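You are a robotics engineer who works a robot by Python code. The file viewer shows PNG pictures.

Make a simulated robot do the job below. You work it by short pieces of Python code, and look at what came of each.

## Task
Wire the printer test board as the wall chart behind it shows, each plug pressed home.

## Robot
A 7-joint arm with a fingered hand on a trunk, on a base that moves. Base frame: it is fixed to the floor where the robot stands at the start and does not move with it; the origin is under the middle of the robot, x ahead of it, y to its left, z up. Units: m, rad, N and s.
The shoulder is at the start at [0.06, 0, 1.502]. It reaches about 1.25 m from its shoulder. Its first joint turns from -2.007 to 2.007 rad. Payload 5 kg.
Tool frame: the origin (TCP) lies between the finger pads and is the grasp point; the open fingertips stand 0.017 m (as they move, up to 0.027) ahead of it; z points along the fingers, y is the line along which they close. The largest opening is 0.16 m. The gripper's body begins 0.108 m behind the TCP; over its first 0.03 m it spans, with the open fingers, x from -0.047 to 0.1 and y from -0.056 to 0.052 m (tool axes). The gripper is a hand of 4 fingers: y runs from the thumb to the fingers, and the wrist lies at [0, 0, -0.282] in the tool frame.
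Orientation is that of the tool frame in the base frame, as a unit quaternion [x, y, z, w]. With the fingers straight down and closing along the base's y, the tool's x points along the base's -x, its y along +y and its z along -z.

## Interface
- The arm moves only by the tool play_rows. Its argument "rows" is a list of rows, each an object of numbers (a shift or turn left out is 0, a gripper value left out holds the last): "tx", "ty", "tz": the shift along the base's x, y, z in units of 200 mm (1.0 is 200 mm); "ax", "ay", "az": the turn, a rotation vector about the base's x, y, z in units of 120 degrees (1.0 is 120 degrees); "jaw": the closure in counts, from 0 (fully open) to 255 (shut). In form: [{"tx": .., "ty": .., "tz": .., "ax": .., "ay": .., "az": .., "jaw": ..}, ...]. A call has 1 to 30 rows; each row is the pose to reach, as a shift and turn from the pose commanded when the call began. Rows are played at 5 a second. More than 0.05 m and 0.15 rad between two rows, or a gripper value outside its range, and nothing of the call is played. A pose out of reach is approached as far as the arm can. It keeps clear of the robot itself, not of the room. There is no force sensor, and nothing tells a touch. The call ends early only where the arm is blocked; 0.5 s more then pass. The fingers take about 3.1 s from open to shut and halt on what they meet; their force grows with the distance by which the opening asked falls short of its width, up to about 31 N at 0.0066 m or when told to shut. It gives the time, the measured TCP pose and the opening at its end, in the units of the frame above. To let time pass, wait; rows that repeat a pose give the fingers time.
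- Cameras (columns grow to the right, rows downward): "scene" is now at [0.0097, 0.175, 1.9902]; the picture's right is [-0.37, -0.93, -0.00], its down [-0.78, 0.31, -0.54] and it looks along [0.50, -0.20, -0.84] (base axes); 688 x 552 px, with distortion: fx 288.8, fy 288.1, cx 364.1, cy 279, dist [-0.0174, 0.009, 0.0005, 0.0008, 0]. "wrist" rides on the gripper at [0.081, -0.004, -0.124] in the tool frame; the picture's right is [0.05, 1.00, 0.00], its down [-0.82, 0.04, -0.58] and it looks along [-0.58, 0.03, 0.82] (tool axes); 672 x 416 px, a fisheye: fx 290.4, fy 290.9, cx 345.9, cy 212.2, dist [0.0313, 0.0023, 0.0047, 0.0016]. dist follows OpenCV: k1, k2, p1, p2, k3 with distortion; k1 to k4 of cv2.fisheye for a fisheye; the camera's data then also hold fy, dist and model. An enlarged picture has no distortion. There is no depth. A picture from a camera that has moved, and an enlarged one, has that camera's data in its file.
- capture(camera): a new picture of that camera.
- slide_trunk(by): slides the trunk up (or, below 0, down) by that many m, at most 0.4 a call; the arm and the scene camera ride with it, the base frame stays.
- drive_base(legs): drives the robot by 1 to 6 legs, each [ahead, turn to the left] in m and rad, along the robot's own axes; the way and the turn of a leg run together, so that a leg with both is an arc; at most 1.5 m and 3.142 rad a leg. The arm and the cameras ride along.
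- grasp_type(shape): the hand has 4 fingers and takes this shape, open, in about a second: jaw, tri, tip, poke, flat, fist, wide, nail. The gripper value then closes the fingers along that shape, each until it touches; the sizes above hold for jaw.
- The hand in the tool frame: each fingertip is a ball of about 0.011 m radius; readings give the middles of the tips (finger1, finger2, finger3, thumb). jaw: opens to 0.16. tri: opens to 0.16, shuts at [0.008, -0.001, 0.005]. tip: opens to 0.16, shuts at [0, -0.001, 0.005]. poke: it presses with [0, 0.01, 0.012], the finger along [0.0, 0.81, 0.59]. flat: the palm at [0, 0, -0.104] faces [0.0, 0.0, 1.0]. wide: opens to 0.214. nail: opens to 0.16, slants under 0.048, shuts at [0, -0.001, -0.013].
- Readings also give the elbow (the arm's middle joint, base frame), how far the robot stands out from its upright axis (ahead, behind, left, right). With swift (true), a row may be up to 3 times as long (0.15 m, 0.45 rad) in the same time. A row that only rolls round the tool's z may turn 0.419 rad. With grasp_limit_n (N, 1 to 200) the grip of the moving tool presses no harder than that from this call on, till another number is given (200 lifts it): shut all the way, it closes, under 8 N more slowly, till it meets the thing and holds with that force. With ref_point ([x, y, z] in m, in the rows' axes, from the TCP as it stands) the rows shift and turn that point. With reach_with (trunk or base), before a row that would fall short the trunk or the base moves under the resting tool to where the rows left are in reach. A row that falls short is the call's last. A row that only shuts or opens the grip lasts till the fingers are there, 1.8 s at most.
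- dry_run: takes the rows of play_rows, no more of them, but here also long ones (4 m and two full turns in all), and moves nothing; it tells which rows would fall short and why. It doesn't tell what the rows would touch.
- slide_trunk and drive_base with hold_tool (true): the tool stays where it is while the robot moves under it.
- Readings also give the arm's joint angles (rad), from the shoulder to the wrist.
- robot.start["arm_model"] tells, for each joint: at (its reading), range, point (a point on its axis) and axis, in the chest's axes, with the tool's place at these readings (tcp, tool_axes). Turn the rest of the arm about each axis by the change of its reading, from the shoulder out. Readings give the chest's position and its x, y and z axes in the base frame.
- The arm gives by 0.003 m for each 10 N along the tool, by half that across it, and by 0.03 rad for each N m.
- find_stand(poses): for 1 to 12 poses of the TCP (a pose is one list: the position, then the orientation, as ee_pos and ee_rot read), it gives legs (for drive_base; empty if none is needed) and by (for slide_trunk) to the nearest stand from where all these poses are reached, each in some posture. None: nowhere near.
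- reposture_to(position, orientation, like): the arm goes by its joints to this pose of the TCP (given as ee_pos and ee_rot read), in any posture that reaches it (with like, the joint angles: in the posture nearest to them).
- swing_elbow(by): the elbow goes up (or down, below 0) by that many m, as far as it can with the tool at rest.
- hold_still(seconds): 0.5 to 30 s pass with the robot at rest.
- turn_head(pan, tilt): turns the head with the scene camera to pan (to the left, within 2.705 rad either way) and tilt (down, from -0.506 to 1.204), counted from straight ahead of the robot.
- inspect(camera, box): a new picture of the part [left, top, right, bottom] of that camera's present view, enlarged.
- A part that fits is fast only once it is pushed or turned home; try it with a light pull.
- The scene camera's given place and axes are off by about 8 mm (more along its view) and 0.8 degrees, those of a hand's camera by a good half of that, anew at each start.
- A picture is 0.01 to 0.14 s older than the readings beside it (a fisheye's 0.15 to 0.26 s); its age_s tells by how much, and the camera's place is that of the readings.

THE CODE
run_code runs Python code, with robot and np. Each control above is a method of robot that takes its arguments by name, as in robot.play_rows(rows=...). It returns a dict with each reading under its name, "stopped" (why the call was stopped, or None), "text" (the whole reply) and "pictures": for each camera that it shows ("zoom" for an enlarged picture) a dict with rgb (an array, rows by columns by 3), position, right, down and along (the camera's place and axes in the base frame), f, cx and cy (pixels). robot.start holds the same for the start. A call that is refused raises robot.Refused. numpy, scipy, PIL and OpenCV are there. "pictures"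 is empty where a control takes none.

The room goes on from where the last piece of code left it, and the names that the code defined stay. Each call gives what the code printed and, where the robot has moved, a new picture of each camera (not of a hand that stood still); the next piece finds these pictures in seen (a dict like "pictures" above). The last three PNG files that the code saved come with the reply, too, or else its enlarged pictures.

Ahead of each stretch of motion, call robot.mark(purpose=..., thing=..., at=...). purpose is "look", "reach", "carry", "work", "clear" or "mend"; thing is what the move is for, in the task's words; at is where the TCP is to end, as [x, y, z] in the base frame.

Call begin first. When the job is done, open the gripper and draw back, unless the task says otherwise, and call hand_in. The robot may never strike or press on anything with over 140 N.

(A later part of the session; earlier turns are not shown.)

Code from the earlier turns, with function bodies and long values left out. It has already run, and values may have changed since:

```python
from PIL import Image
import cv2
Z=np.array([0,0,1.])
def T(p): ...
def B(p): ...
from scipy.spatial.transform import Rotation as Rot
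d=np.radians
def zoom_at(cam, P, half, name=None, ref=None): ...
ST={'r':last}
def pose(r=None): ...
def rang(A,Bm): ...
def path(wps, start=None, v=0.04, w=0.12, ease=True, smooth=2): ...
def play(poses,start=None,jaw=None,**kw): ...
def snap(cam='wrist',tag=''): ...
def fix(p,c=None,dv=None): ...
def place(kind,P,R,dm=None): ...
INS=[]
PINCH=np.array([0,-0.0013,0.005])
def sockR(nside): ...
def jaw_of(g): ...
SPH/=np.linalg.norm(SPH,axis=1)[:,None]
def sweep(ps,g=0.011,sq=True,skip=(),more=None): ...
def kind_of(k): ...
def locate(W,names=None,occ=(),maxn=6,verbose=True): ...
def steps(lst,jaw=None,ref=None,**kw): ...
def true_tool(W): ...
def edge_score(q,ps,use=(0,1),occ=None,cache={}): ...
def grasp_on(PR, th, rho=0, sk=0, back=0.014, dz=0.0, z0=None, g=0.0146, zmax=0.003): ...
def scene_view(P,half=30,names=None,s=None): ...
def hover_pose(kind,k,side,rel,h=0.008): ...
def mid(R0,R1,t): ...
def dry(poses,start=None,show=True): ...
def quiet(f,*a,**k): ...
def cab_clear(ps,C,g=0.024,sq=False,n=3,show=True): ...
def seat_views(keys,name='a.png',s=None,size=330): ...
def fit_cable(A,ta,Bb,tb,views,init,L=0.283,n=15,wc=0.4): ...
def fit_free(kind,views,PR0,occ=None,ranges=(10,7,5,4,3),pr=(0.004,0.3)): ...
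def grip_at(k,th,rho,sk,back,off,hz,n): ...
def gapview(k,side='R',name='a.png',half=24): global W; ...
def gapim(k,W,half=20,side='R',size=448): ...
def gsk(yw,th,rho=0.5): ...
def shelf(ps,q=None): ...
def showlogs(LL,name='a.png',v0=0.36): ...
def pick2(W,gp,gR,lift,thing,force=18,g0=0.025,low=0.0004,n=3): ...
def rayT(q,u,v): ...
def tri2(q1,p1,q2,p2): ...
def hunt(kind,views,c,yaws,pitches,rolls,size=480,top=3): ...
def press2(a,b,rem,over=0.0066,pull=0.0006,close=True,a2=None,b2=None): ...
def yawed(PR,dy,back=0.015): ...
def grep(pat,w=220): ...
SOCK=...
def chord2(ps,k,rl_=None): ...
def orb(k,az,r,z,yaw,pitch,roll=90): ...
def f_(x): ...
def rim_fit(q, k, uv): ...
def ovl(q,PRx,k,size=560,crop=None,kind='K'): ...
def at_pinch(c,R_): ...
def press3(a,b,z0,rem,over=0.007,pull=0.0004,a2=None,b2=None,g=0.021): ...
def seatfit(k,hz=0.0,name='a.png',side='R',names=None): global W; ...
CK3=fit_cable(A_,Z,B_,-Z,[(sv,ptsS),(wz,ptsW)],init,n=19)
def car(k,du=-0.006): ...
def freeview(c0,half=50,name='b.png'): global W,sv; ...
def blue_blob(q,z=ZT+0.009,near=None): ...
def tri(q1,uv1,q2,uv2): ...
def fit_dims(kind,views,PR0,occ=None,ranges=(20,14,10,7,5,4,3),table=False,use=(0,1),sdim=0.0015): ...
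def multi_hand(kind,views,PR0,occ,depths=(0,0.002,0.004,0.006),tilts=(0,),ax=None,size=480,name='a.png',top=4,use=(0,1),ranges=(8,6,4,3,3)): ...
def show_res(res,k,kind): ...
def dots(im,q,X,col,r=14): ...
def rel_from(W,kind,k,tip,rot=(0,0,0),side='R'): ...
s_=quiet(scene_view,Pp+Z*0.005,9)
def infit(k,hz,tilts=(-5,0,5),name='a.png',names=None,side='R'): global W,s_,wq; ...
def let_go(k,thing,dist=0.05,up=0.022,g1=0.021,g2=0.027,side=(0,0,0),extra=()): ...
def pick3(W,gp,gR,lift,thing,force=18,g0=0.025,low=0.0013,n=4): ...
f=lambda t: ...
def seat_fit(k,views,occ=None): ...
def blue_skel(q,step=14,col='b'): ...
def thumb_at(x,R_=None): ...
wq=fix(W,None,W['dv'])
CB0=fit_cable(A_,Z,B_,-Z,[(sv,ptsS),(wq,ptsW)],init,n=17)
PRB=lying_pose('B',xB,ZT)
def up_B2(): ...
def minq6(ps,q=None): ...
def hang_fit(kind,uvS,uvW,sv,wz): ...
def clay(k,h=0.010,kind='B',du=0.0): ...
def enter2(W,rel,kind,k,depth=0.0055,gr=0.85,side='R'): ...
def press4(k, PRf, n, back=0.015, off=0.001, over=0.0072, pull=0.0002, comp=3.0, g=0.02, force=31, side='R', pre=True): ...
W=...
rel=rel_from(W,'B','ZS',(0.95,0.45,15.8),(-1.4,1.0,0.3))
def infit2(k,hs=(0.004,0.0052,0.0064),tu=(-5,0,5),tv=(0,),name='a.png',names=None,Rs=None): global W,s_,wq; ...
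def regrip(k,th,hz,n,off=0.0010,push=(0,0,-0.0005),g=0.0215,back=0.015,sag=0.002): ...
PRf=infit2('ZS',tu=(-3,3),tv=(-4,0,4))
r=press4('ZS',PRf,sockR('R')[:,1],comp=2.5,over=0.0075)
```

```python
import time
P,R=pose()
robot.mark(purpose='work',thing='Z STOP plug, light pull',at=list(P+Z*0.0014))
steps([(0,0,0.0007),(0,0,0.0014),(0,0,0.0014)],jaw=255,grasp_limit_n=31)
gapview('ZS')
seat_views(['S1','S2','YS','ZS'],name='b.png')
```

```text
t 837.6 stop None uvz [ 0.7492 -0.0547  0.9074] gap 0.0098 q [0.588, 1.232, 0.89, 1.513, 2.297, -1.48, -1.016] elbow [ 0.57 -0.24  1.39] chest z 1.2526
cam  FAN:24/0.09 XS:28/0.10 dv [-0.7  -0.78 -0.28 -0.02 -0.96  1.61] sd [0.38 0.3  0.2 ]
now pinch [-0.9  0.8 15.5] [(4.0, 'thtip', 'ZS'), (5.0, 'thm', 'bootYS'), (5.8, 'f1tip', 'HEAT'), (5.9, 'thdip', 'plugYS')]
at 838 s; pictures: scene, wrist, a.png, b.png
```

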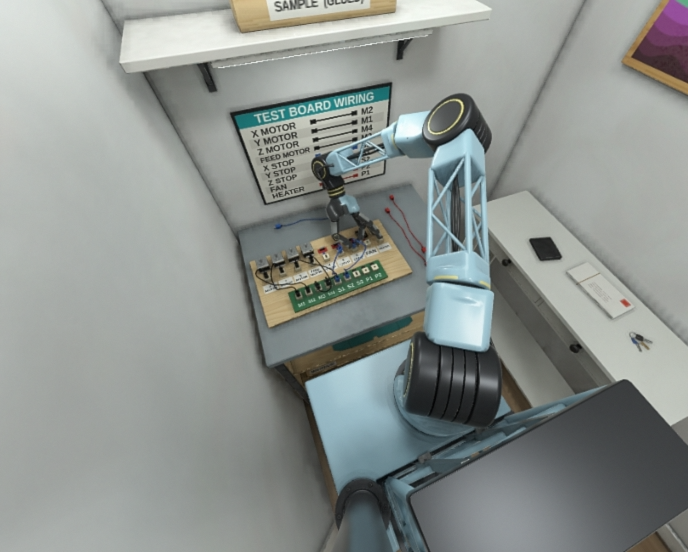

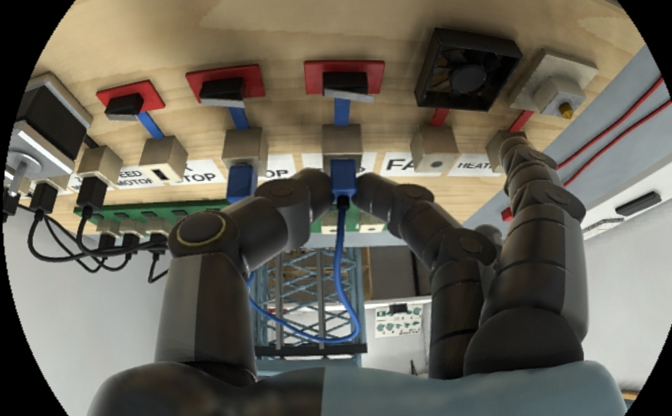

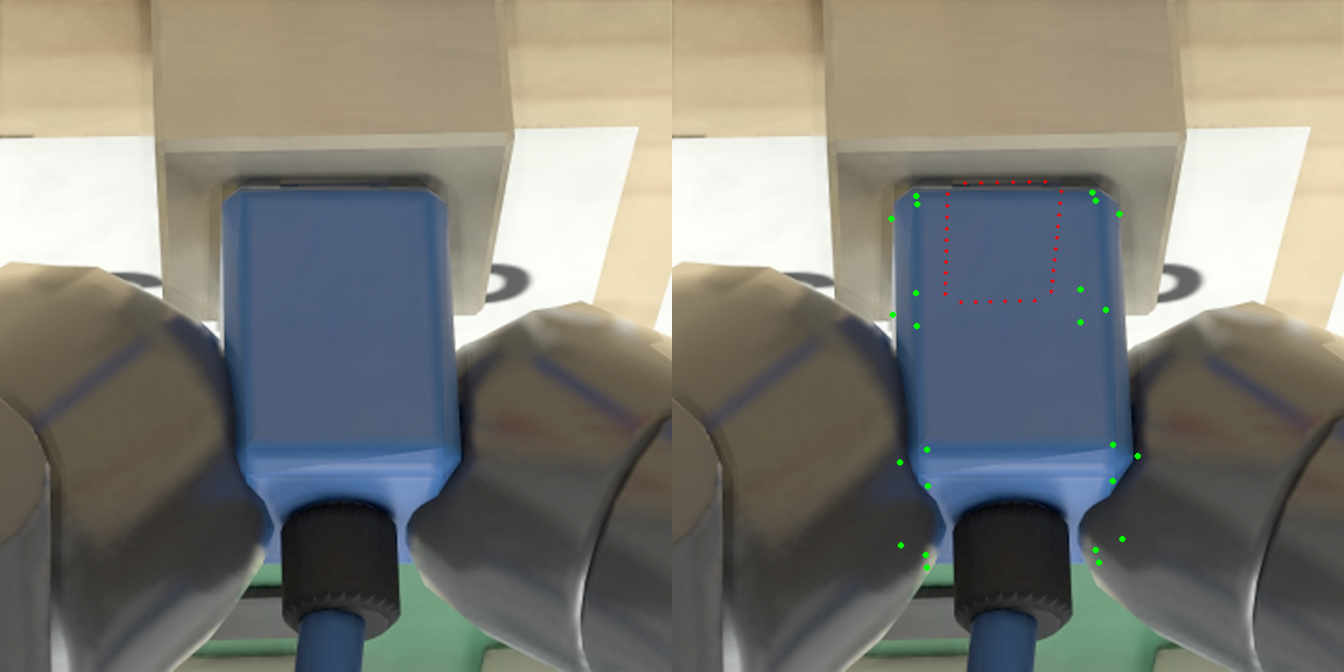

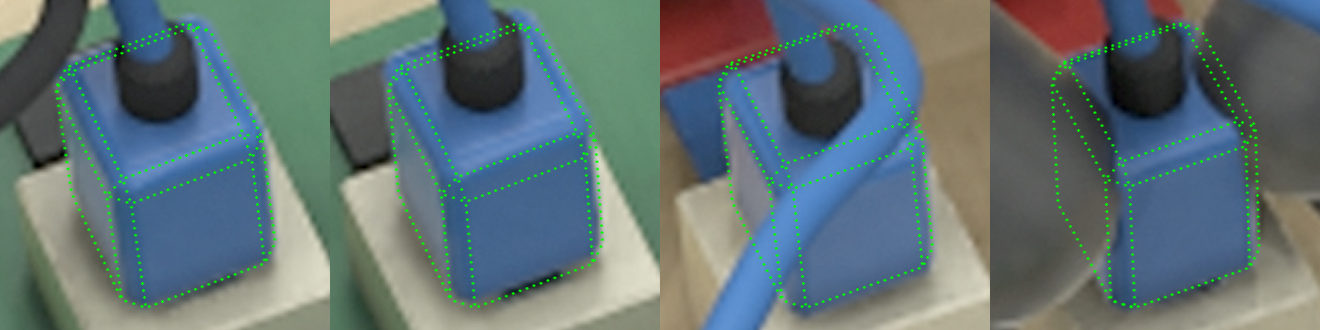

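```python
grep('thumb_at')
```

```text
at 838 s; pictures: none, as the robot has not moved
```

```python
import linecache,re
ks=[k for k in linecache.cache if k.startswith('<')]
print(len(ks),ks[-5:])
print(thumb_at.__code__.co_filename, orb.__code__.co_filename, clay.__code__.co_filename)
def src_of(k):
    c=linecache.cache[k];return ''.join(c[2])
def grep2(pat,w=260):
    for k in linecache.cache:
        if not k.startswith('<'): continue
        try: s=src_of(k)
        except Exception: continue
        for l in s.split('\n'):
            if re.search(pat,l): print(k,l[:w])
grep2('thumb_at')
```

```text
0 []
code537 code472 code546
at 838 s; pictures: none, as the robot has not moved
```

```python
p0,R0=pose();cmd=(ST['cmd'][0]+Z*0.0014,ST['cmd'][1]);print(T(cmd[0]-p0)*1000)
bt=-R0[:,2];dist=0.055;up=0.03
f=lambda t:(p0-Z*0.0004+bt*dist*t+(Z*up)*t**1.2,R0)
ps=[(cmd[0]-Z*0.004,cmd[1]),(cmd[0]-Z*0.006,cmd[1]),(cmd[0]-Z*0.002,cmd[1]),f(0),f(0.03),f(0.15),f(0.42),f(0.75),f(0.95),f(1)]
INS.append('ZS');sweep(ps[6:],0.021,False)
if dry(ps,cmd):
    robot.mark(purpose='clear',thing='blue plug in Z STOP',at=list(ps[-1][0]))
    r=play(ps,cmd,[255]*3+[jaw_of(0.021)]*4+[jaw_of(0.026)]*3)
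    gapview('ZS',half=16)
    sv=quiet(scene_view,B([0.69,-0.01,0.94]),40);wq=fix(W,None,W['dv'])
    Image.fromarray(sv['rgb']).save('b.png');seat_views(['S1','S2','YS','ZS'],'c.png')
    print([p[:2] for p in blue_skel(sv,22) if p[2]<6]);print([p[:2] for p in blue_skel(wq,16) if p[2]<4.5])
```

```text
[ 2.4918 -0.3961  0.7956]
  min clearance [((14.3, 'f2tip', 'bootZS'), 0), ((38.1, 'thtip', 'bootZS'), 1), ((42.5, 'wj', 'backwall'), 3)]
t 840.1 stop None uvz [ 0.7783 -0.047   0.9852] gap 0.0253 q [0.574, 1.162, 0.942, 1.447, 2.353, -1.588, -1.045] elbow [ 0.56 -0.22  1.43] chest z 1.2527
 err mm [-0.5  2.7  2.1] rot [-0.0002 -0.004  -0.0018]
cam  FAN:21/0.09 XS:20/0.03 HEAT:20/0.07 P1:8/0.02 P2:17/0.10 dv [-0.13 -0.48 -0.09 -0.49  0.09  0.62] sd [0.39 0.18 0.12]
now pinch [27.   7.5 94. ] [(45.4, 'wj', 'backwall'), (59.7, 'thtip', 'bootZS'), (60.2, 'f2tip', 'bootZS'), (61.8, 'thtip', 'bootYS')]
[(287, 224), (219, 396), (237, 477), (491, 264), (228, 351), (215, 423), (261, 268), (250, 290), (476, 294), (462, 311), (241, 311), (475, 204), (493, 218), (447, 328), (431, 344), (409, 363), (388, 381), (370, 395), (499, 241), (222, 374), (330, 434), (237, 445), (265, 479), (408, 169), (428, 179), (448, 189), (351, 407)]
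[(271, 71), (340, 184), (351, 216), (262, 262), (345, 200), (355, 241), (341, 144), (263, 150), (339, 160), (259, 166), (324, 259), (344, 253), (303, 255), (254, 277), (286, 247), (238, 285), (343, 126), (268, 131)]
at 840 s; pictures: scene, wrist, a.png, b.png, c.png
```

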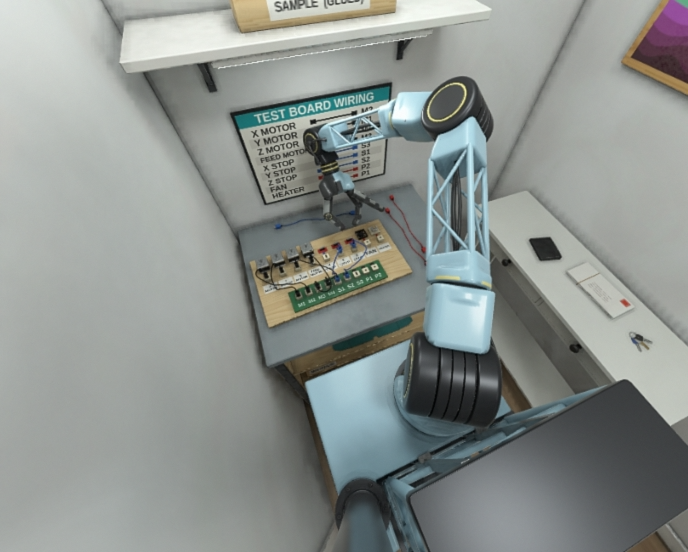

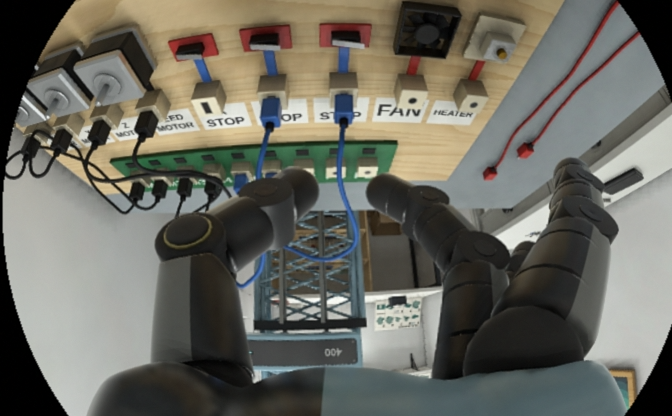

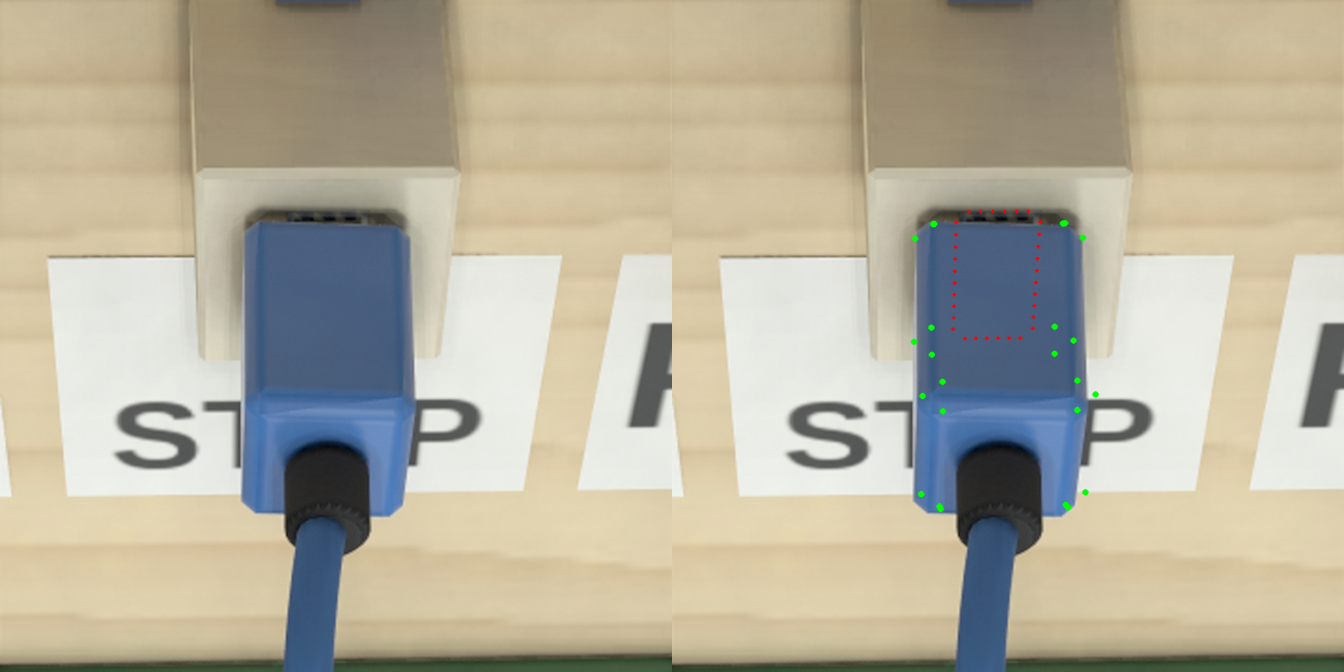

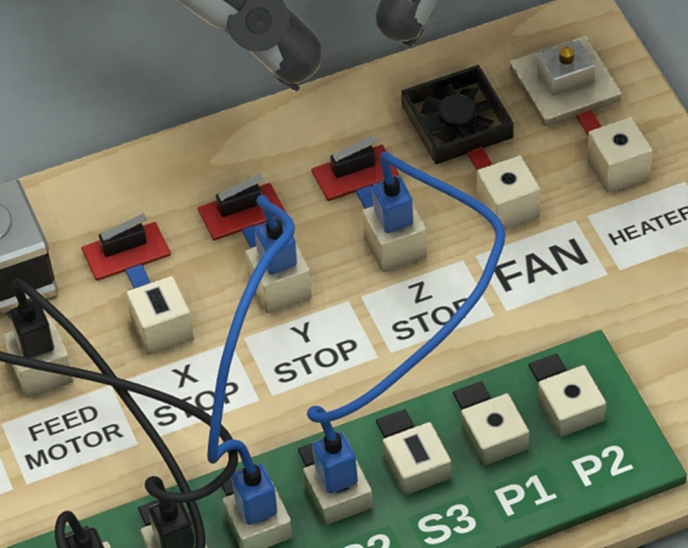

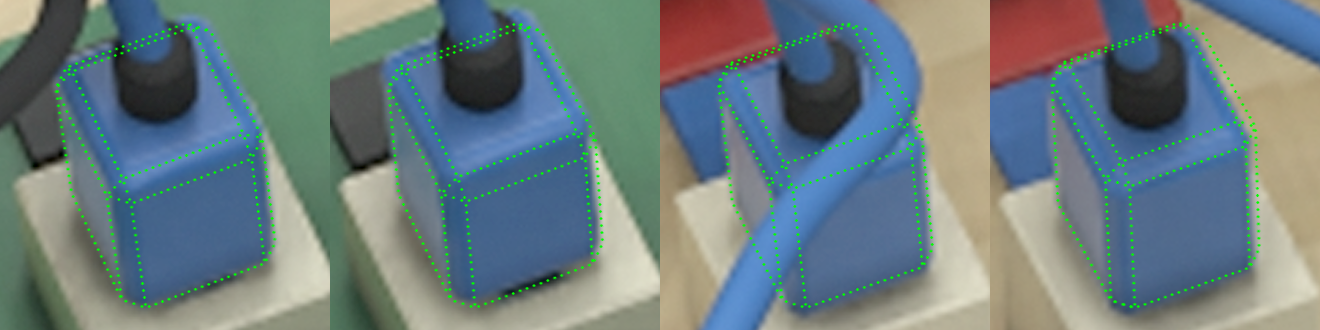

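```python
ptsS=[(408,169),(428,179),(448,189),(475,204),(493,218),(499,241),(491,264),(476,294),(462,311),(447,328),(431,344),(409,363),(388,381),(370,395),(351,407),(318,412),(390,160)]
ptsW=[(341,144),(339,160),(340,184),(345,200),(351,216),(355,241),(344,253),(324,259),(303,255),(286,247)]
A_=SOCK['S2']+[0,0,0.026];B_=SOCK['ZS']+[0,0,0.026]
init=[A_,(0.624,0.019,0.94),(0.617,0.0,0.965),(0.635,-0.035,0.99),(0.67,-0.06,0.995),(0.705,-0.062,0.97),(0.737,-0.055,0.945),B_]
CB2=fit_cable(A_,Z,B_,-Z,[(sv,ptsS),(wq,ptsW)],init,n=17);print(np.round(CB2,3))
rel_n=(lambda PR,g_:(g_[1].T@(PR[0]-g_[0]),g_[1].T@PR[1]))(PRB,quiet(grasp_on,PRB,d(34),0,0,back=0.012,g=0.0151))
for k in ('S3','P1','P2'):
    for h in (0.03,0.01,-0.009):
        print(k,h,end='');o=cab_clear([hover_pose('B',k,'R',rel_n,h)],CB2,0.014,True,1)
```

```text
cost 13.6
[[ 0.628  0.017  0.913]
 [ 0.63   0.021  0.931]
 [ 0.623  0.019  0.947]
 [ 0.615  0.008  0.958]
 [ 0.614 -0.006  0.969]
 [ 0.617 -0.022  0.977]
 [ 0.622 -0.037  0.984]
 [ 0.631 -0.051  0.991]
 [ 0.645 -0.061  0.995]
 [ 0.662 -0.059  0.993]
 [ 0.678 -0.056  0.986]
 [ 0.692 -0.06   0.976]
 [ 0.704 -0.058  0.963]
 [ 0.718 -0.053  0.954]
 [ 0.733 -0.051  0.944]
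 [ 0.743 -0.052  0.93 ]
 [ 0.748 -0.055  0.913]]
S3 0.03  cable [(np.float64(-14.1), 0, 'thpip', [0.686, -0.058, 0.981])]
S3 0.01  cable [(np.float64(-9.9), 0, 'thp', [0.686, -0.058, 0.981])]
S3 -0.009  cable [(np.float64(0.7), 0, 'thp', [0.689, -0.059, 0.979])]
P1 0.03  cable [(np.float64(7.3), 0, 'thpip', [0.691, -0.06, 0.977])]
P1 0.01  cable [(np.float64(8.8), 0, 'thpip', [0.696, -0.06, 0.972])]
P1 -0.009  cable [(np.float64(18.1), 0, 'thpip', [0.701, -0.059, 0.966])]
P2 0.03  cable [(np.float64(38.8), 0, 'thdip', [0.691, -0.06, 0.977])]
P2 0.01  cable [(np.float64(42.9), 0, 'thpip', [0.694, -0.06, 0.974])]
P2 -0.009  cable [(np.float64(48.0), 0, 'thpip', [0.698, -0.06, 0.969])]
at 840 s; pictures: none, as the robot has not moved
```

```python
s=snap('scene')
for k in ('S1','S2','YS','ZS'):
    v_=quiet(scene_view,B(SOCK[k])+Z*0.008,9,None,s);seat_fit(k,[v_])
p0,R0=pose();print(np.round(T(R0[:,0]),2),np.round(T(R0[:,1]),2),np.round(T(R0[:,2]),2))
g2=grip_at('S2',33,0,0,0.015,0.001,0.002,sockR('R')[:,2]);print(T(g2[0]),np.round(T(g2[1][:,0]),2),np.round(T(g2[1][:,1]),2),np.round(T(g2[1][:,2]),2))
def Rl(yaw,lean):
    # hand orientation: yaw 0 = thumb on the left, leaning back; yaw -90 = thumb at the back, leaning right
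    Rz=Rot.from_rotvec(Z*d(yaw)).as_matrix();R_=np.stack([B([1,0,0]),B([0,-1,0]),-Z],1)
    return Rz@Rot.from_rotvec(B([0,d(lean),0])).as_matrix()@R_
print(np.degrees(rang(Rl(2.5,32),R0)),np.degrees(rang(Rl(-87.5,33),g2[1])))
for yaw in (-30,-60,-88):
    for lean in (0,15,33):
        ps=path([(B([0.70,-0.10,1.0]),mid(R0,Rl(yaw,lean),0.6)),(B([0.655,-0.09,0.975]),Rl(yaw,lean)),(B([0.66,0.05,0.965]),Rl(yaw,lean))]);Q=minq6(ps);print(yaw,lean,'max q6 %.2f'%Q[:,5].max(),np.round(Q[-1],2))
```

```text
S1 front [ 0.03 -0.05  0.18] rot [-0.   0.8 -0.1] rms 0.46
S2 front [0.05 0.07 0.25] rot [0.  4.6 0.1] rms 0.53
YS front [-0.14  0.01 -0.64] rot [-0.9 -0.9 -0.5] rms 0.39
ZS front [-0.13  0.07 -0.64] rot [-2.3  1.4 -1.4] rms 0.44
[ 0.84 -0.02 -0.54] [ 0.03 -1.    0.08] [-0.53 -0.09 -0.84]
[0.6272 0.0131 0.9086] [ 0.03 -0.84 -0.54] [-1.   -0.03  0.  ] [-0.02  0.54 -0.84]
4.847609217511738 0.513173554433345
-30 0 max q6 -0.67 [ 0.65  0.78  0.9   2.21  2.09 -0.68 -0.03  0.  ]
-30 15 max q6 -0.88 [ 0.73  0.92  0.97  2.05  2.38 -0.88 -0.34  0.  ]
-30 33 max q6 -1.14 [ 0.74  1.08  0.98  1.86  2.6  -1.14 -0.55  0.  ]
-60 0 max q6 -0.58 [ 0.53  0.69  0.75  2.21  2.24 -0.58  0.38  0.  ]
-60 15 max q6 -0.66 [ 0.72  0.82  0.86  2.12  2.52 -0.66  0.01  0.  ]
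-60 33 max q6 -0.83 [ 0.86  1.    0.94  2.    2.75 -0.83 -0.28  0.  ]
-88 0 max q6 -0.51 [ 0.41  0.64  0.6   2.21  2.39 -0.51  0.74  0.  ]
-88 15 max q6 -0.43 [ 0.66  0.71  0.73  2.2   2.68 -0.43  0.34  0.  ]
-88 33 max q6 -0.48 [ 0.95  0.92  0.91  2.17  2.86 -0.48  0.    0.  ]
at 840 s; pictures: 3302_zoom.png, 3303_zoom.png, 3304_zoom.png
```

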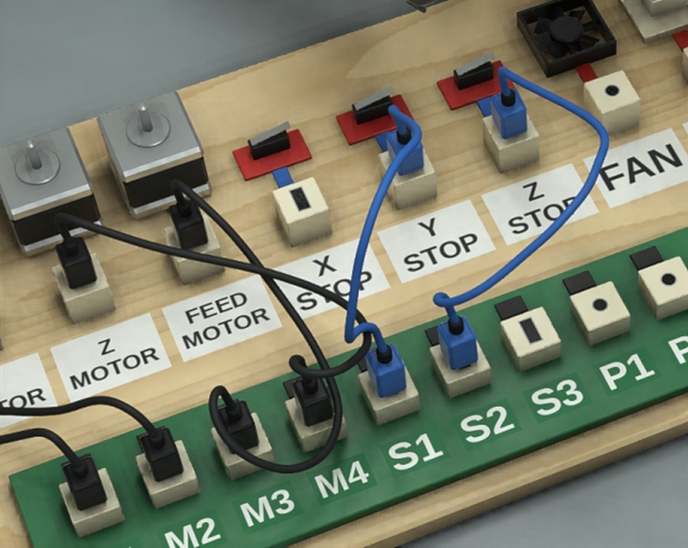

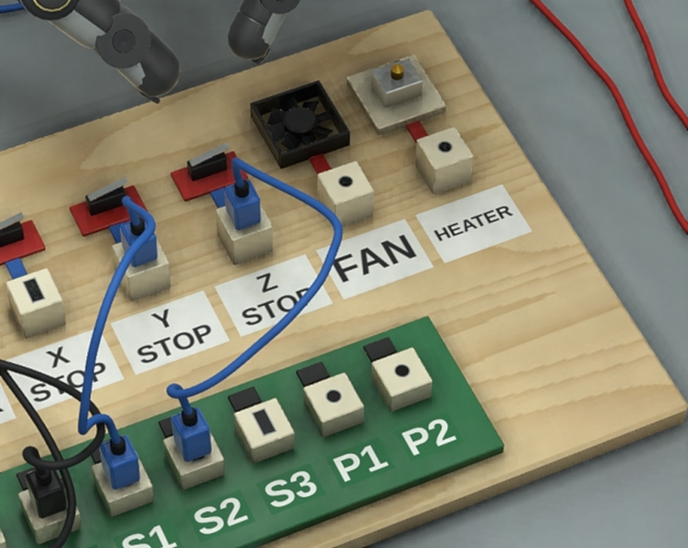

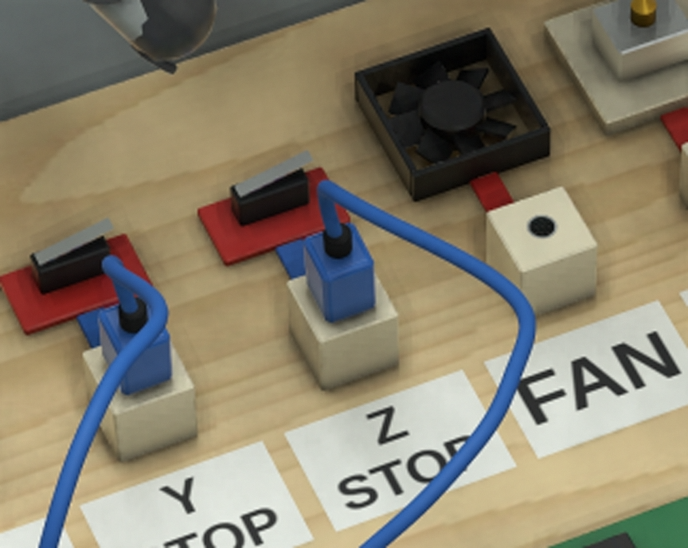

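```python
w=[(B([0.735,-0.092,0.998]),Rl(-36,20)),(B([0.675,-0.102,0.977]),Rl(-78,6)),(B([0.667,-0.04,0.971]),Rl(-88,0)),(B([0.672,0.01,0.969]),Rl(-88,0)),(B([0.678,0.045,0.968]),Rl(-88,0))]
ps=path(w,v=0.03,w=0.135);print(len(ps));sweep(ps,0.006,False)
for C_ in (CB2,CB0,CK3):
    o=cab_clear(ps,C_,0.006,False,show=False);print([(float(a[0]),a[2]) for a in o])
Q=minq6(ps);print(Q[:,5].max(),np.round(Q[-1],2));shelf(ps);print(dry(ps))
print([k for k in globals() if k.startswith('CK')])
```

```text
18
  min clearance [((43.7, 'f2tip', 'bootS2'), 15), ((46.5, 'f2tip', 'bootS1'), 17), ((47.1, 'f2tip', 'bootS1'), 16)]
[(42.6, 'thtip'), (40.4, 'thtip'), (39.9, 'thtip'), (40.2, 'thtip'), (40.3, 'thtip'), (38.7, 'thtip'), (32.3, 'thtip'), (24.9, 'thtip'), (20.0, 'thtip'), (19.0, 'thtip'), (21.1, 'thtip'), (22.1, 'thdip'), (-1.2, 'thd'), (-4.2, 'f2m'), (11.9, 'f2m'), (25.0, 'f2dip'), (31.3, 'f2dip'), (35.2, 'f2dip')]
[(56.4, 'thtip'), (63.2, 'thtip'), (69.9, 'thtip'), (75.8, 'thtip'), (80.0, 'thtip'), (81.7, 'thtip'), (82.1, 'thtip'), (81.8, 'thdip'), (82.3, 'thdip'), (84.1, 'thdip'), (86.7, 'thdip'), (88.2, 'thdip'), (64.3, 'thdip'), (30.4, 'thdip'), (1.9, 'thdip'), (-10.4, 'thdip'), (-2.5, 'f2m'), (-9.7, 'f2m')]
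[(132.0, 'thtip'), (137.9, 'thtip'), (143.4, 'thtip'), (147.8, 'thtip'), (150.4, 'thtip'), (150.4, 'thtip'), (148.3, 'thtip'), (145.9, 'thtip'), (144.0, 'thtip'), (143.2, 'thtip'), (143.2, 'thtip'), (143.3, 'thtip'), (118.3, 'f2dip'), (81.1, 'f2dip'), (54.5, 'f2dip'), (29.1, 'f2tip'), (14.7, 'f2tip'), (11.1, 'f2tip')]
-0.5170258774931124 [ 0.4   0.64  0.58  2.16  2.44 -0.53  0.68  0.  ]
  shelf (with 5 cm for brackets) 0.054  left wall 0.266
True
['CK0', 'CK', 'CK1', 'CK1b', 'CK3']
at 840 s; pictures: scene, wrist
```

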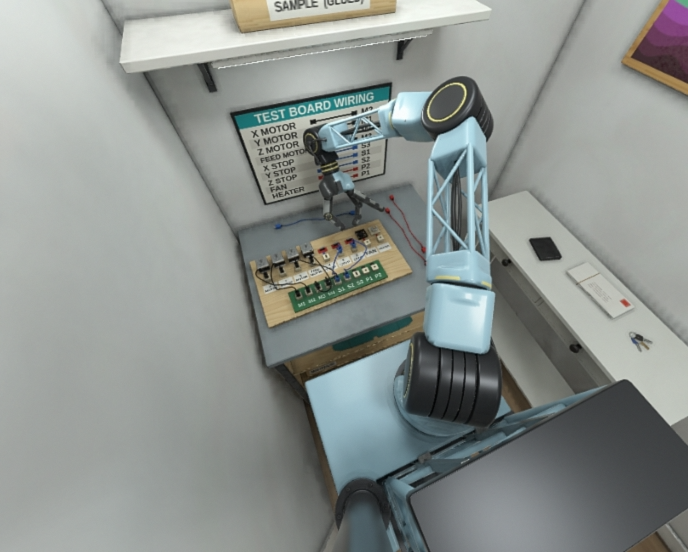

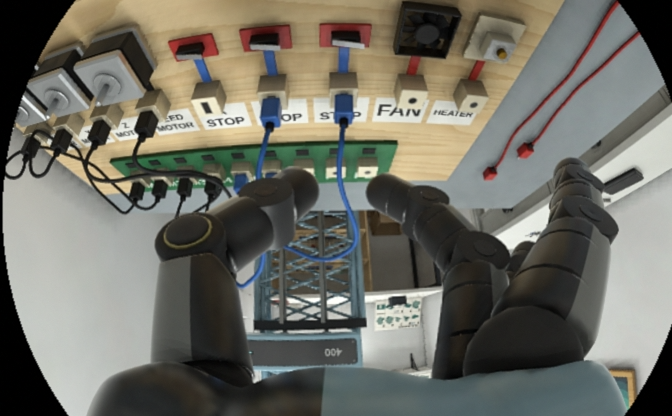

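```python
w=[(B([0.735,-0.092,0.998]),Rl(-36,20)),(B([0.675,-0.102,0.977]),Rl(-78,6)),(B([0.666,-0.055,0.972]),Rl(-88,0)),(B([0.667,-0.02,0.970]),Rl(-88,0)),(B([0.671,0.012,0.969]),Rl(-88,0)),(B([0.675,0.038,0.968]),Rl(-88,0))]
ps=path(w,v=0.022,w=0.135);print(len(ps))
robot.mark(purpose='work',thing='blue cable, laid aside to clear S3',at=list(ps[-1][0]))
r=play(ps,None,jaw_of(0.006))
freeview([0.68,0.02,0.94],42);seat_views(['S1','S2','YS','ZS'],'c.png')
```

```text
20
t 844.5 stop None uvz [0.6729 0.0349 0.9658] gap 0.0058 q [0.426, 0.642, 0.592, 2.176, 2.4, -0.531, 0.707] elbow [ 0.46 -0.11  1.63] chest z 1.2522
 err mm [-2.1 -3.1 -2.2] rot [-0.0084 -0.001  -0.0015]
cam  P1:20/0.11 S3:26/0.02 XS:8/0.03 dv [ 0.42 -1.78 -1.63  1.84  0.7  -0.2 ] sd [0.4  0.4  0.25]
at 845 s; pictures: scene, wrist, b.png, c.png
```

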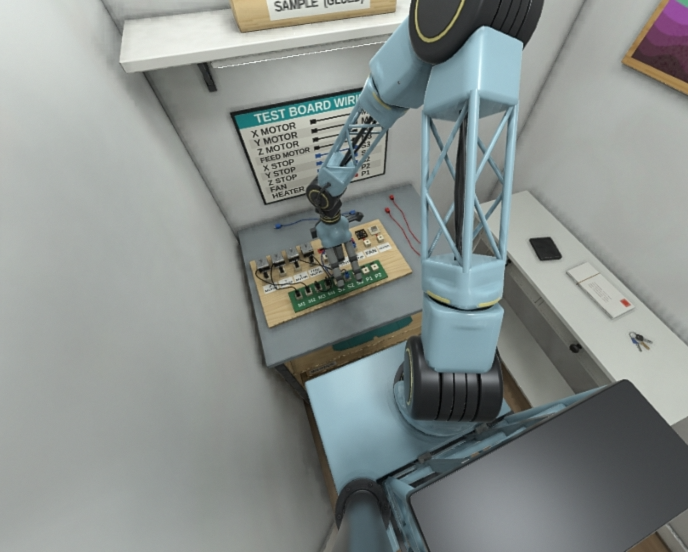

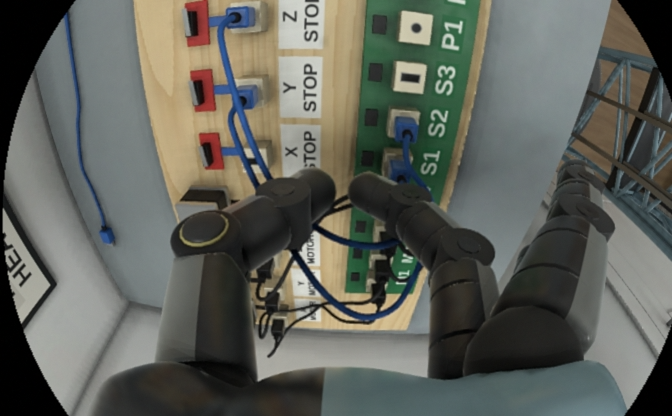

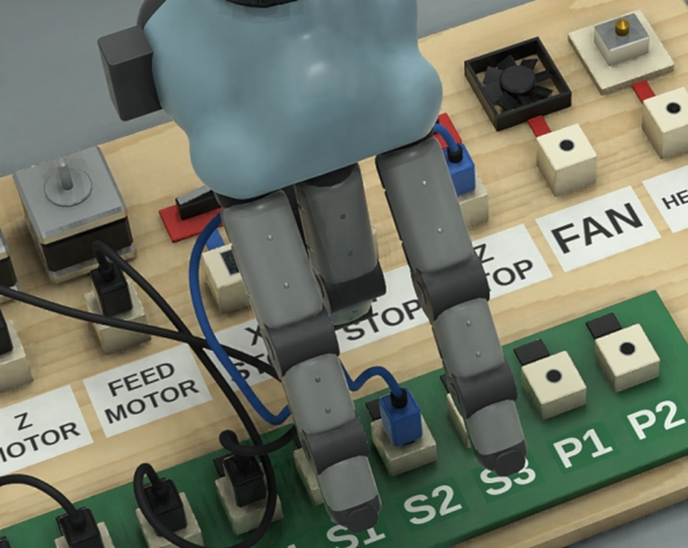

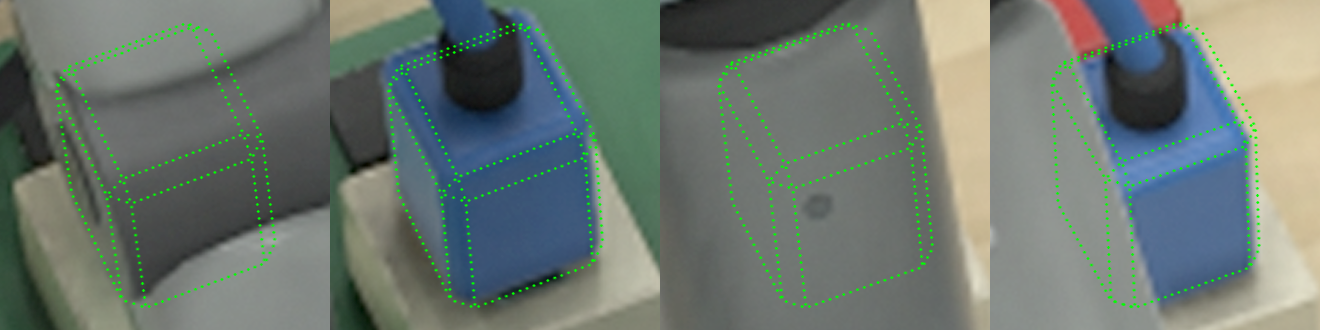

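```python
nR=sockR('R')[:,2]
g2=grip_at('S2',33,0,0,0.015,0.001,0.0022,nR);g2=(g2[0]+B([0.001,0,0]),g2[1]);bt=-g2[1][:,2]
w=[(B([0.664,0.003,0.969]),Rl(-88,8)),(B([0.641,-0.016,0.953]),Rl(-87.5,24)),(g2[0]+bt*0.022,g2[1]),(g2[0]+bt*0.006,g2[1])]
ps=path(w,v=0.02,w=0.12);ps+=[ps[-1]];print(len(ps));sweep(ps,0.023,False,skip=())
Q=minq6(ps);print(Q[:,5].max(),np.round(Q[-1],2))
if dry(ps):
    robot.mark(purpose='mend',thing='S2 plug, tilted by the cable',at=list(g2[0]))
    r=play(ps,None,[jaw_of(0.006)]*2+[jaw_of(0.023)]*(len(ps)-2))
    PRf=infit2('S2',hs=(0.0005,0.0012),tu=(0,),tv=(0,4))
    sv=quiet(scene_view,B([0.67,0.02,0.93]),40);Image.fromarray(sv['rgb']).save('b.png')
    Image.fromarray(np.hstack([gapim(k,W,18,size=500) for k in ('S2','S1')])).save('c.png')
```

```text
10
  min clearance [((4.6, 'f2tip', 'plugS2'), 8), ((4.6, 'f2tip', 'plugS2'), 9), ((5.6, 'thtip', 'plugS2'), 7)]
-0.472459586803111 [ 1.07  1.06  0.92  2.2   2.58 -0.47  0.13  0.  ]
t 846.9 stop None uvz [0.6293 0.0112 0.9144] gap 0.0222 q [1.096, 1.093, 0.963, 2.196, 2.503, -0.499, 0.202] elbow [ 0.39 -0.39  1.46] chest z 1.2522
 err mm [1.  1.4 0.6] rot [ 0.0085 -0.001  -0.0057]
cam  P1:27/0.07 S3:29/0.07 XS:31/0.08 dv [-1.34  0.54  1.93 -0.5   1.02  0.17] sd [0.18 0.3  0.24]
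[217. 733. -11.] front [0.4 0.9 0.4] rot [ 3.3  4.1 -1.3]
[225. 721. -33.] front [0.2 1.3 0.2] rot [5.  4.2 0.6]
[207. 683.  -3.] front [0.8 0.1 0.2] rot [ 0.9 -1.4 -2.9]
pinch [ 1.4 -3.7 23.1]
at 847 s; pictures: scene, wrist, a.png, b.png, c.png
```

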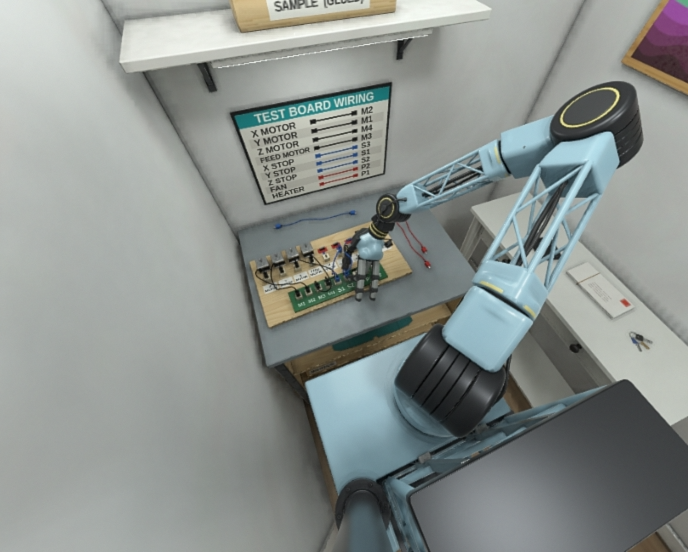

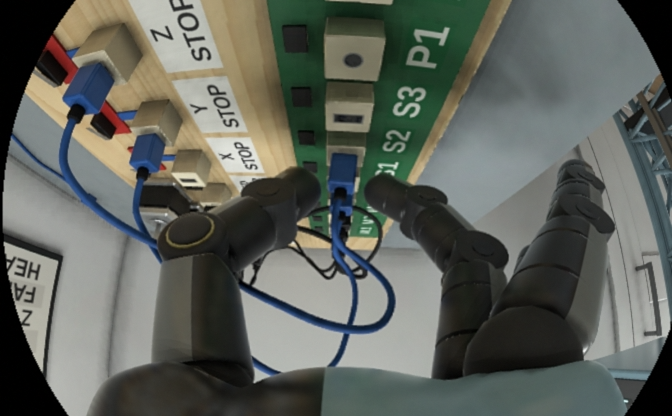

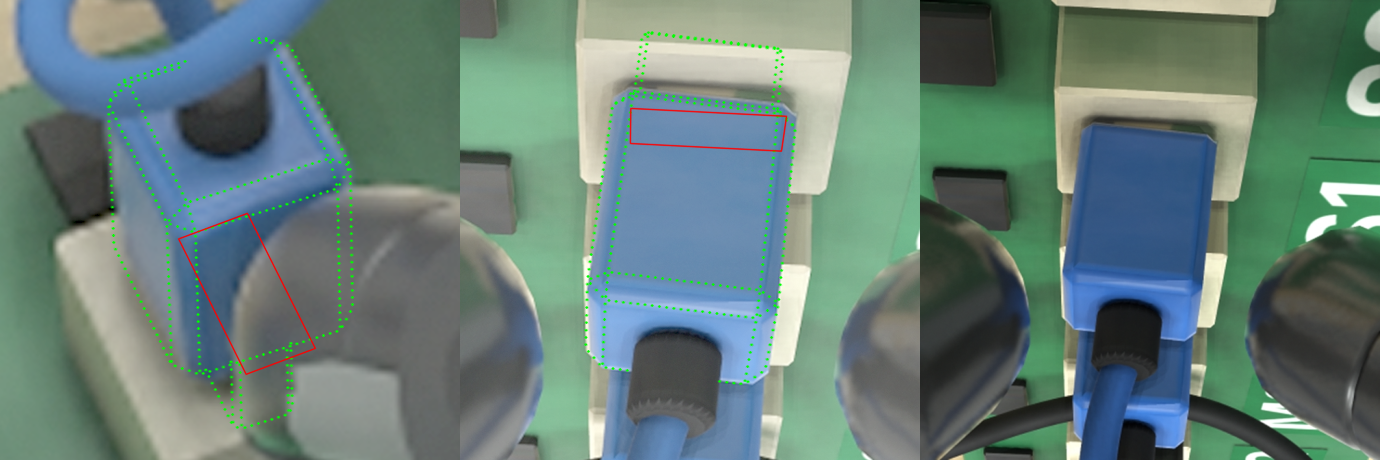

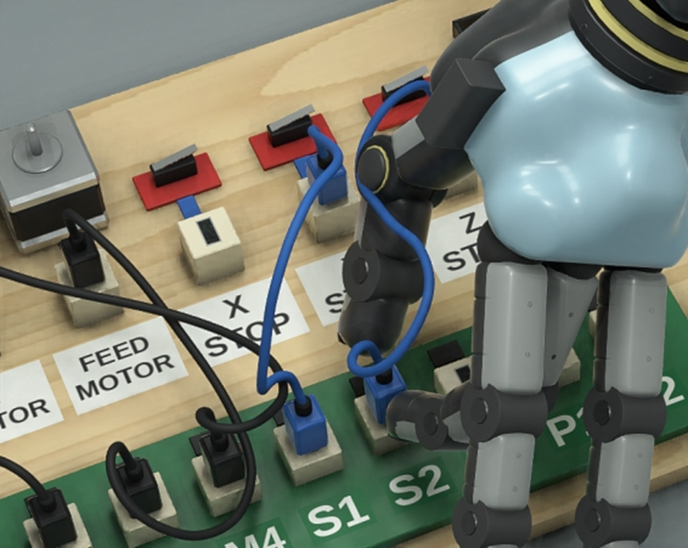

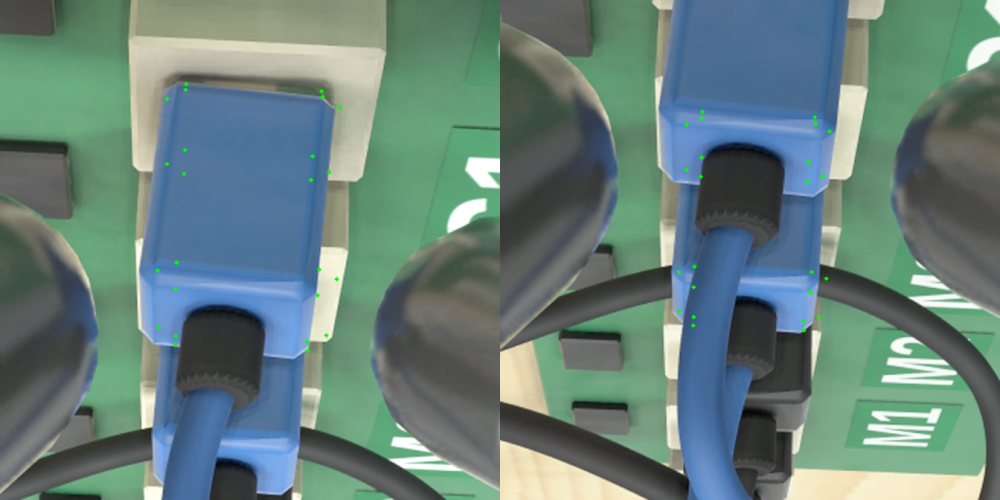

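```python
PRf=(B(SOCK['S2']+[0.0002,0.0002,0.0007]),Rot.from_rotvec(B([d(0.5),d(4.2),0])).as_matrix()@sockR('R'))
r=press4('S2',PRf,nR,comp=1.5,over=0.0068,g=0.021);print(r['fingertips'])
gapview('S2',half=20);seat_views(['S1','S2','YS'],'b.png')
```

```text
shift [-0.1  2.8 -7.5] rem 0.7 turn [-0.6 -2.7  0. ] end pinch [ 0.4 -1.  15.2]
t 850.0 stop None uvz [0.6266 0.0147 0.9047] gap 0.0102 q [1.08, 1.079, 0.935, 2.227, 2.457, -0.421, 0.218] elbow [ 0.39 -0.38  1.47] chest z 1.2519
 err mm [-0.9  1.6 -2. ] rot [-0.0017 -0.0005 -0.0056]
[[0.0302, 0.0958, 0.0042], [-0.0005, 0.0155, 0.0057], [-0.0298, 0.1055, 0.0015], [0.0003, -0.0155, 0.0033]]
cam  P1:27/0.08 S3:32/0.08 XS:28/0.04 dv [ 0.98  0.08  0.36 -0.72  2.47 -0.29] sd [0.17 0.28 0.25]
now pinch [ 0.4 -0.3 14.9] [(-1.8, 'thtip', 'plugS2'), (-0.5, 'f2tip', 'plugS2'), (1.6, 'thtip', 'bootS2'), (2.9, 'f2tip', 'bootS2')]
at 850 s; pictures: scene, wrist, a.png, b.png
```

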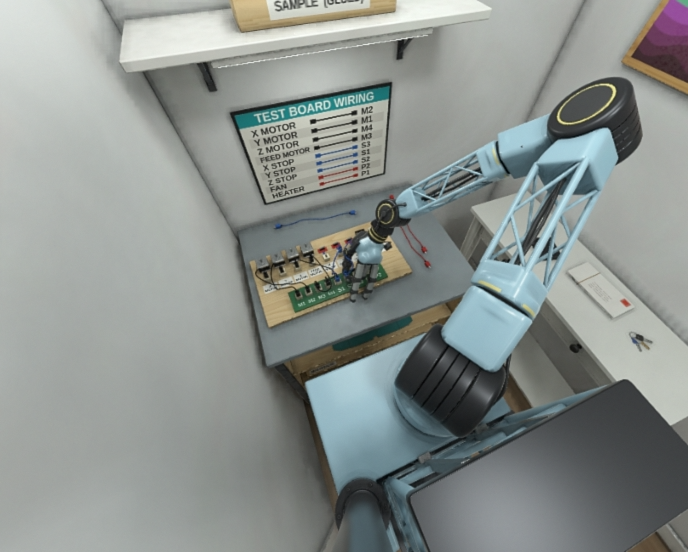

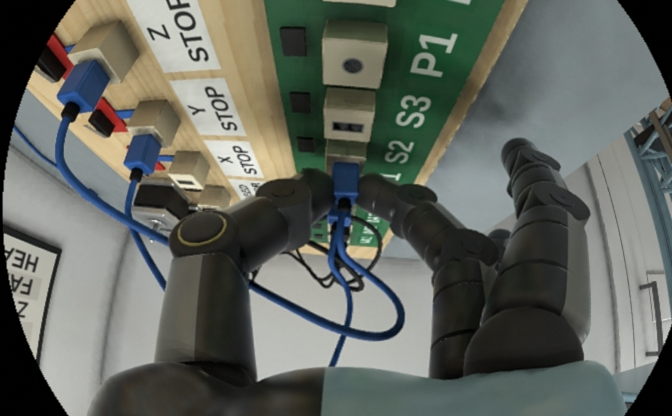

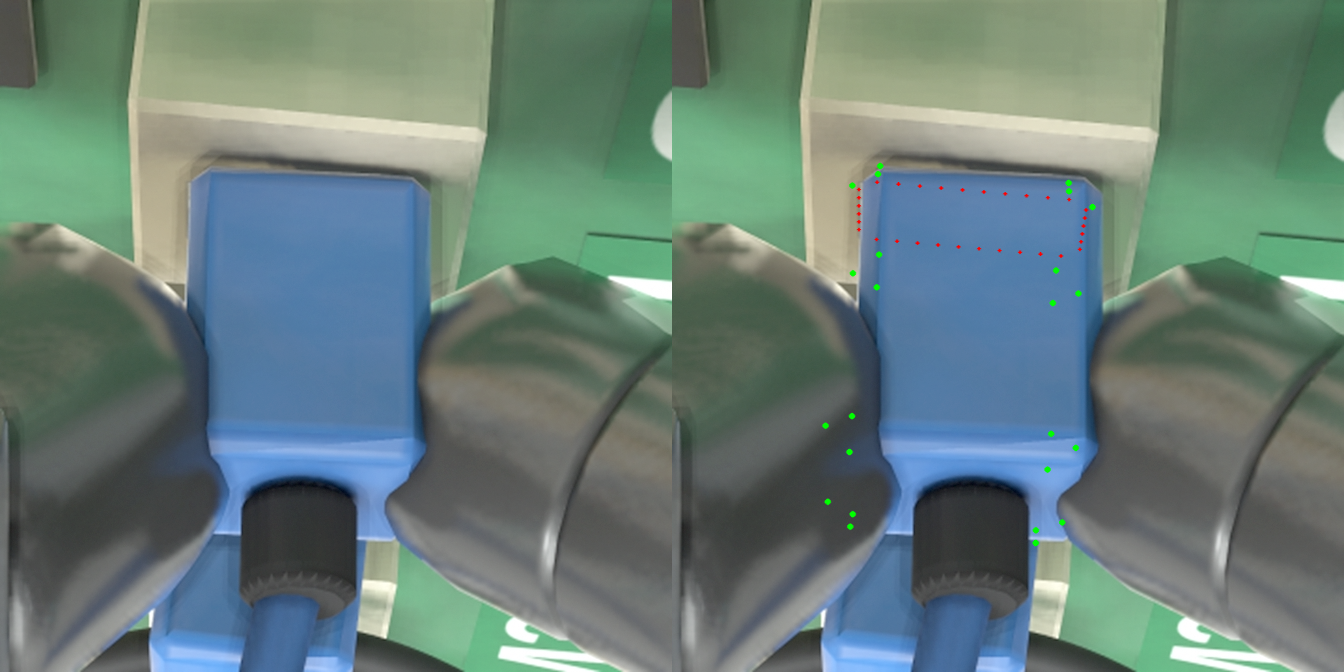

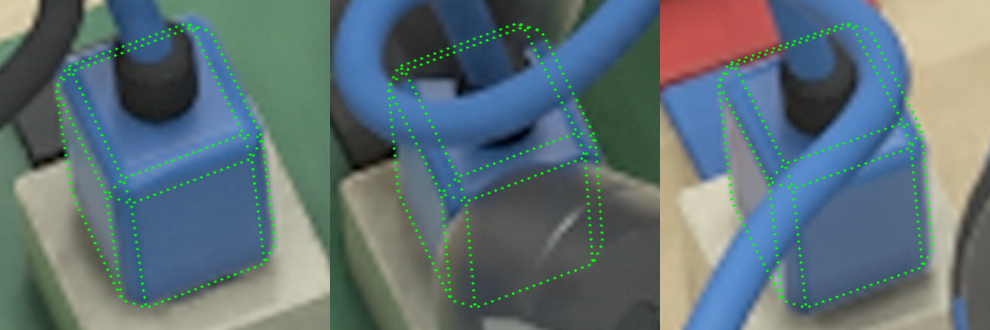

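```python
print(W['rd']['fingertips'],W['rd']['ee_pos']);W=snap();print(W['rd']['fingertips'],{k:v for k,v in W['rd'].items() if k not in('fingertips',)})
print(ST['r']['text'])
PRf=infit2('S2',hs=(0.0003,),tu=(0,),tv=(-5,-2))
```

```text
[[0.0302, 0.0958, 0.0042], [-0.0005, 0.0155, 0.0057], [-0.0298, 0.1055, 0.0015], [0.0003, -0.0155, 0.0033]] [0.6179, -0.1051, 0.9047]
[[0.0302, 0.0958, 0.0042], [-0.0005, 0.0155, 0.0057], [-0.0298, 0.1055, 0.0015], [0.0003, -0.0155, 0.0033]] {'stopped': None, 'clock': 850.0, 'ee_pos': [0.6179, -0.1051, 0.9047], 'ee_rot': [-0.626, 0.727, 0.165, 0.228], 'finger_gap': 0.0102, 'shape': 'tip', 'joint angles': [1.08, 1.079, 0.935, 2.227, 2.457, -0.421, 0.218], 'elbow': [0.3149, -0.4491, 1.4674], "joints allow a turn about the tool's z of": [3.142, -3.665], 'trunk travel left (down, up)': [-0.608, 0.382], 'robot x, y, heading': [0.0906, -0.0179, -0.194], 'stands out': [0.611, 0.31, 0.35, 0.48], 'chest position': [0.0894, -0.0173, 1.2519], 'chest axes': [[0.9822, -0.1877, 0.0], [0.1877, 0.9822, 0.0], [0.0, -0.0001, 1.0]], 'head pan, tilt': [-0.379, 1.004]}
clock: 850.0
ee_pos: [0.6179, -0.1051, 0.9047]
ee_rot: [-0.626, 0.727, 0.165, 0.228]
finger_gap: 0.0102
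shape: tip
fingertips: [[0.0302, 0.0958, 0.0042], [-0.0005, 0.0155, 0.0057], [-0.0298, 0.1055, 0.0015], [0.0003, -0.0155, 0.0033]]
joint angles: [1.08, 1.079, 0.935, 2.227, 2.457, -0.421, 0.218]
elbow: [0.3149, -0.4491, 1.4674]
joints allow a turn about the tool's z of: [3.142, -3.665]
trunk travel left (down, up): [-0.608, 0.382]
robot x, y, heading: [0.0906, -0.0179, -0.194]
stands out: [0.611, 0.31, 0.35, 0.48]
chest position: [0.0894, -0.0173, 1.2519]
chest axes: [[0.9822, -0.1877, 0.0], [0.1877, 0.9822, 0.0], [0.0, -0.0001, 1.0]]
head pan, tilt: [-0.379, 1.004]
cam  P1:27/0.09 S3:32/0.08 XS:28/0.03 dv [ 0.99  0.08  0.39 -0.63  2.37 -0.3 ] sd [0.17 0.28 0.25]
[ 48. 318.   0.] front [-0.3  0.  -0.3] rot [ 0.4 -6.1  0.3]
[ 49. 307.   0.] front [-0.5  0.  -0.3] rot [ 0.3 -5.   1.9]
pinch [ 0.4 -0.3 14.9]
at 850 s; pictures: a.png
```

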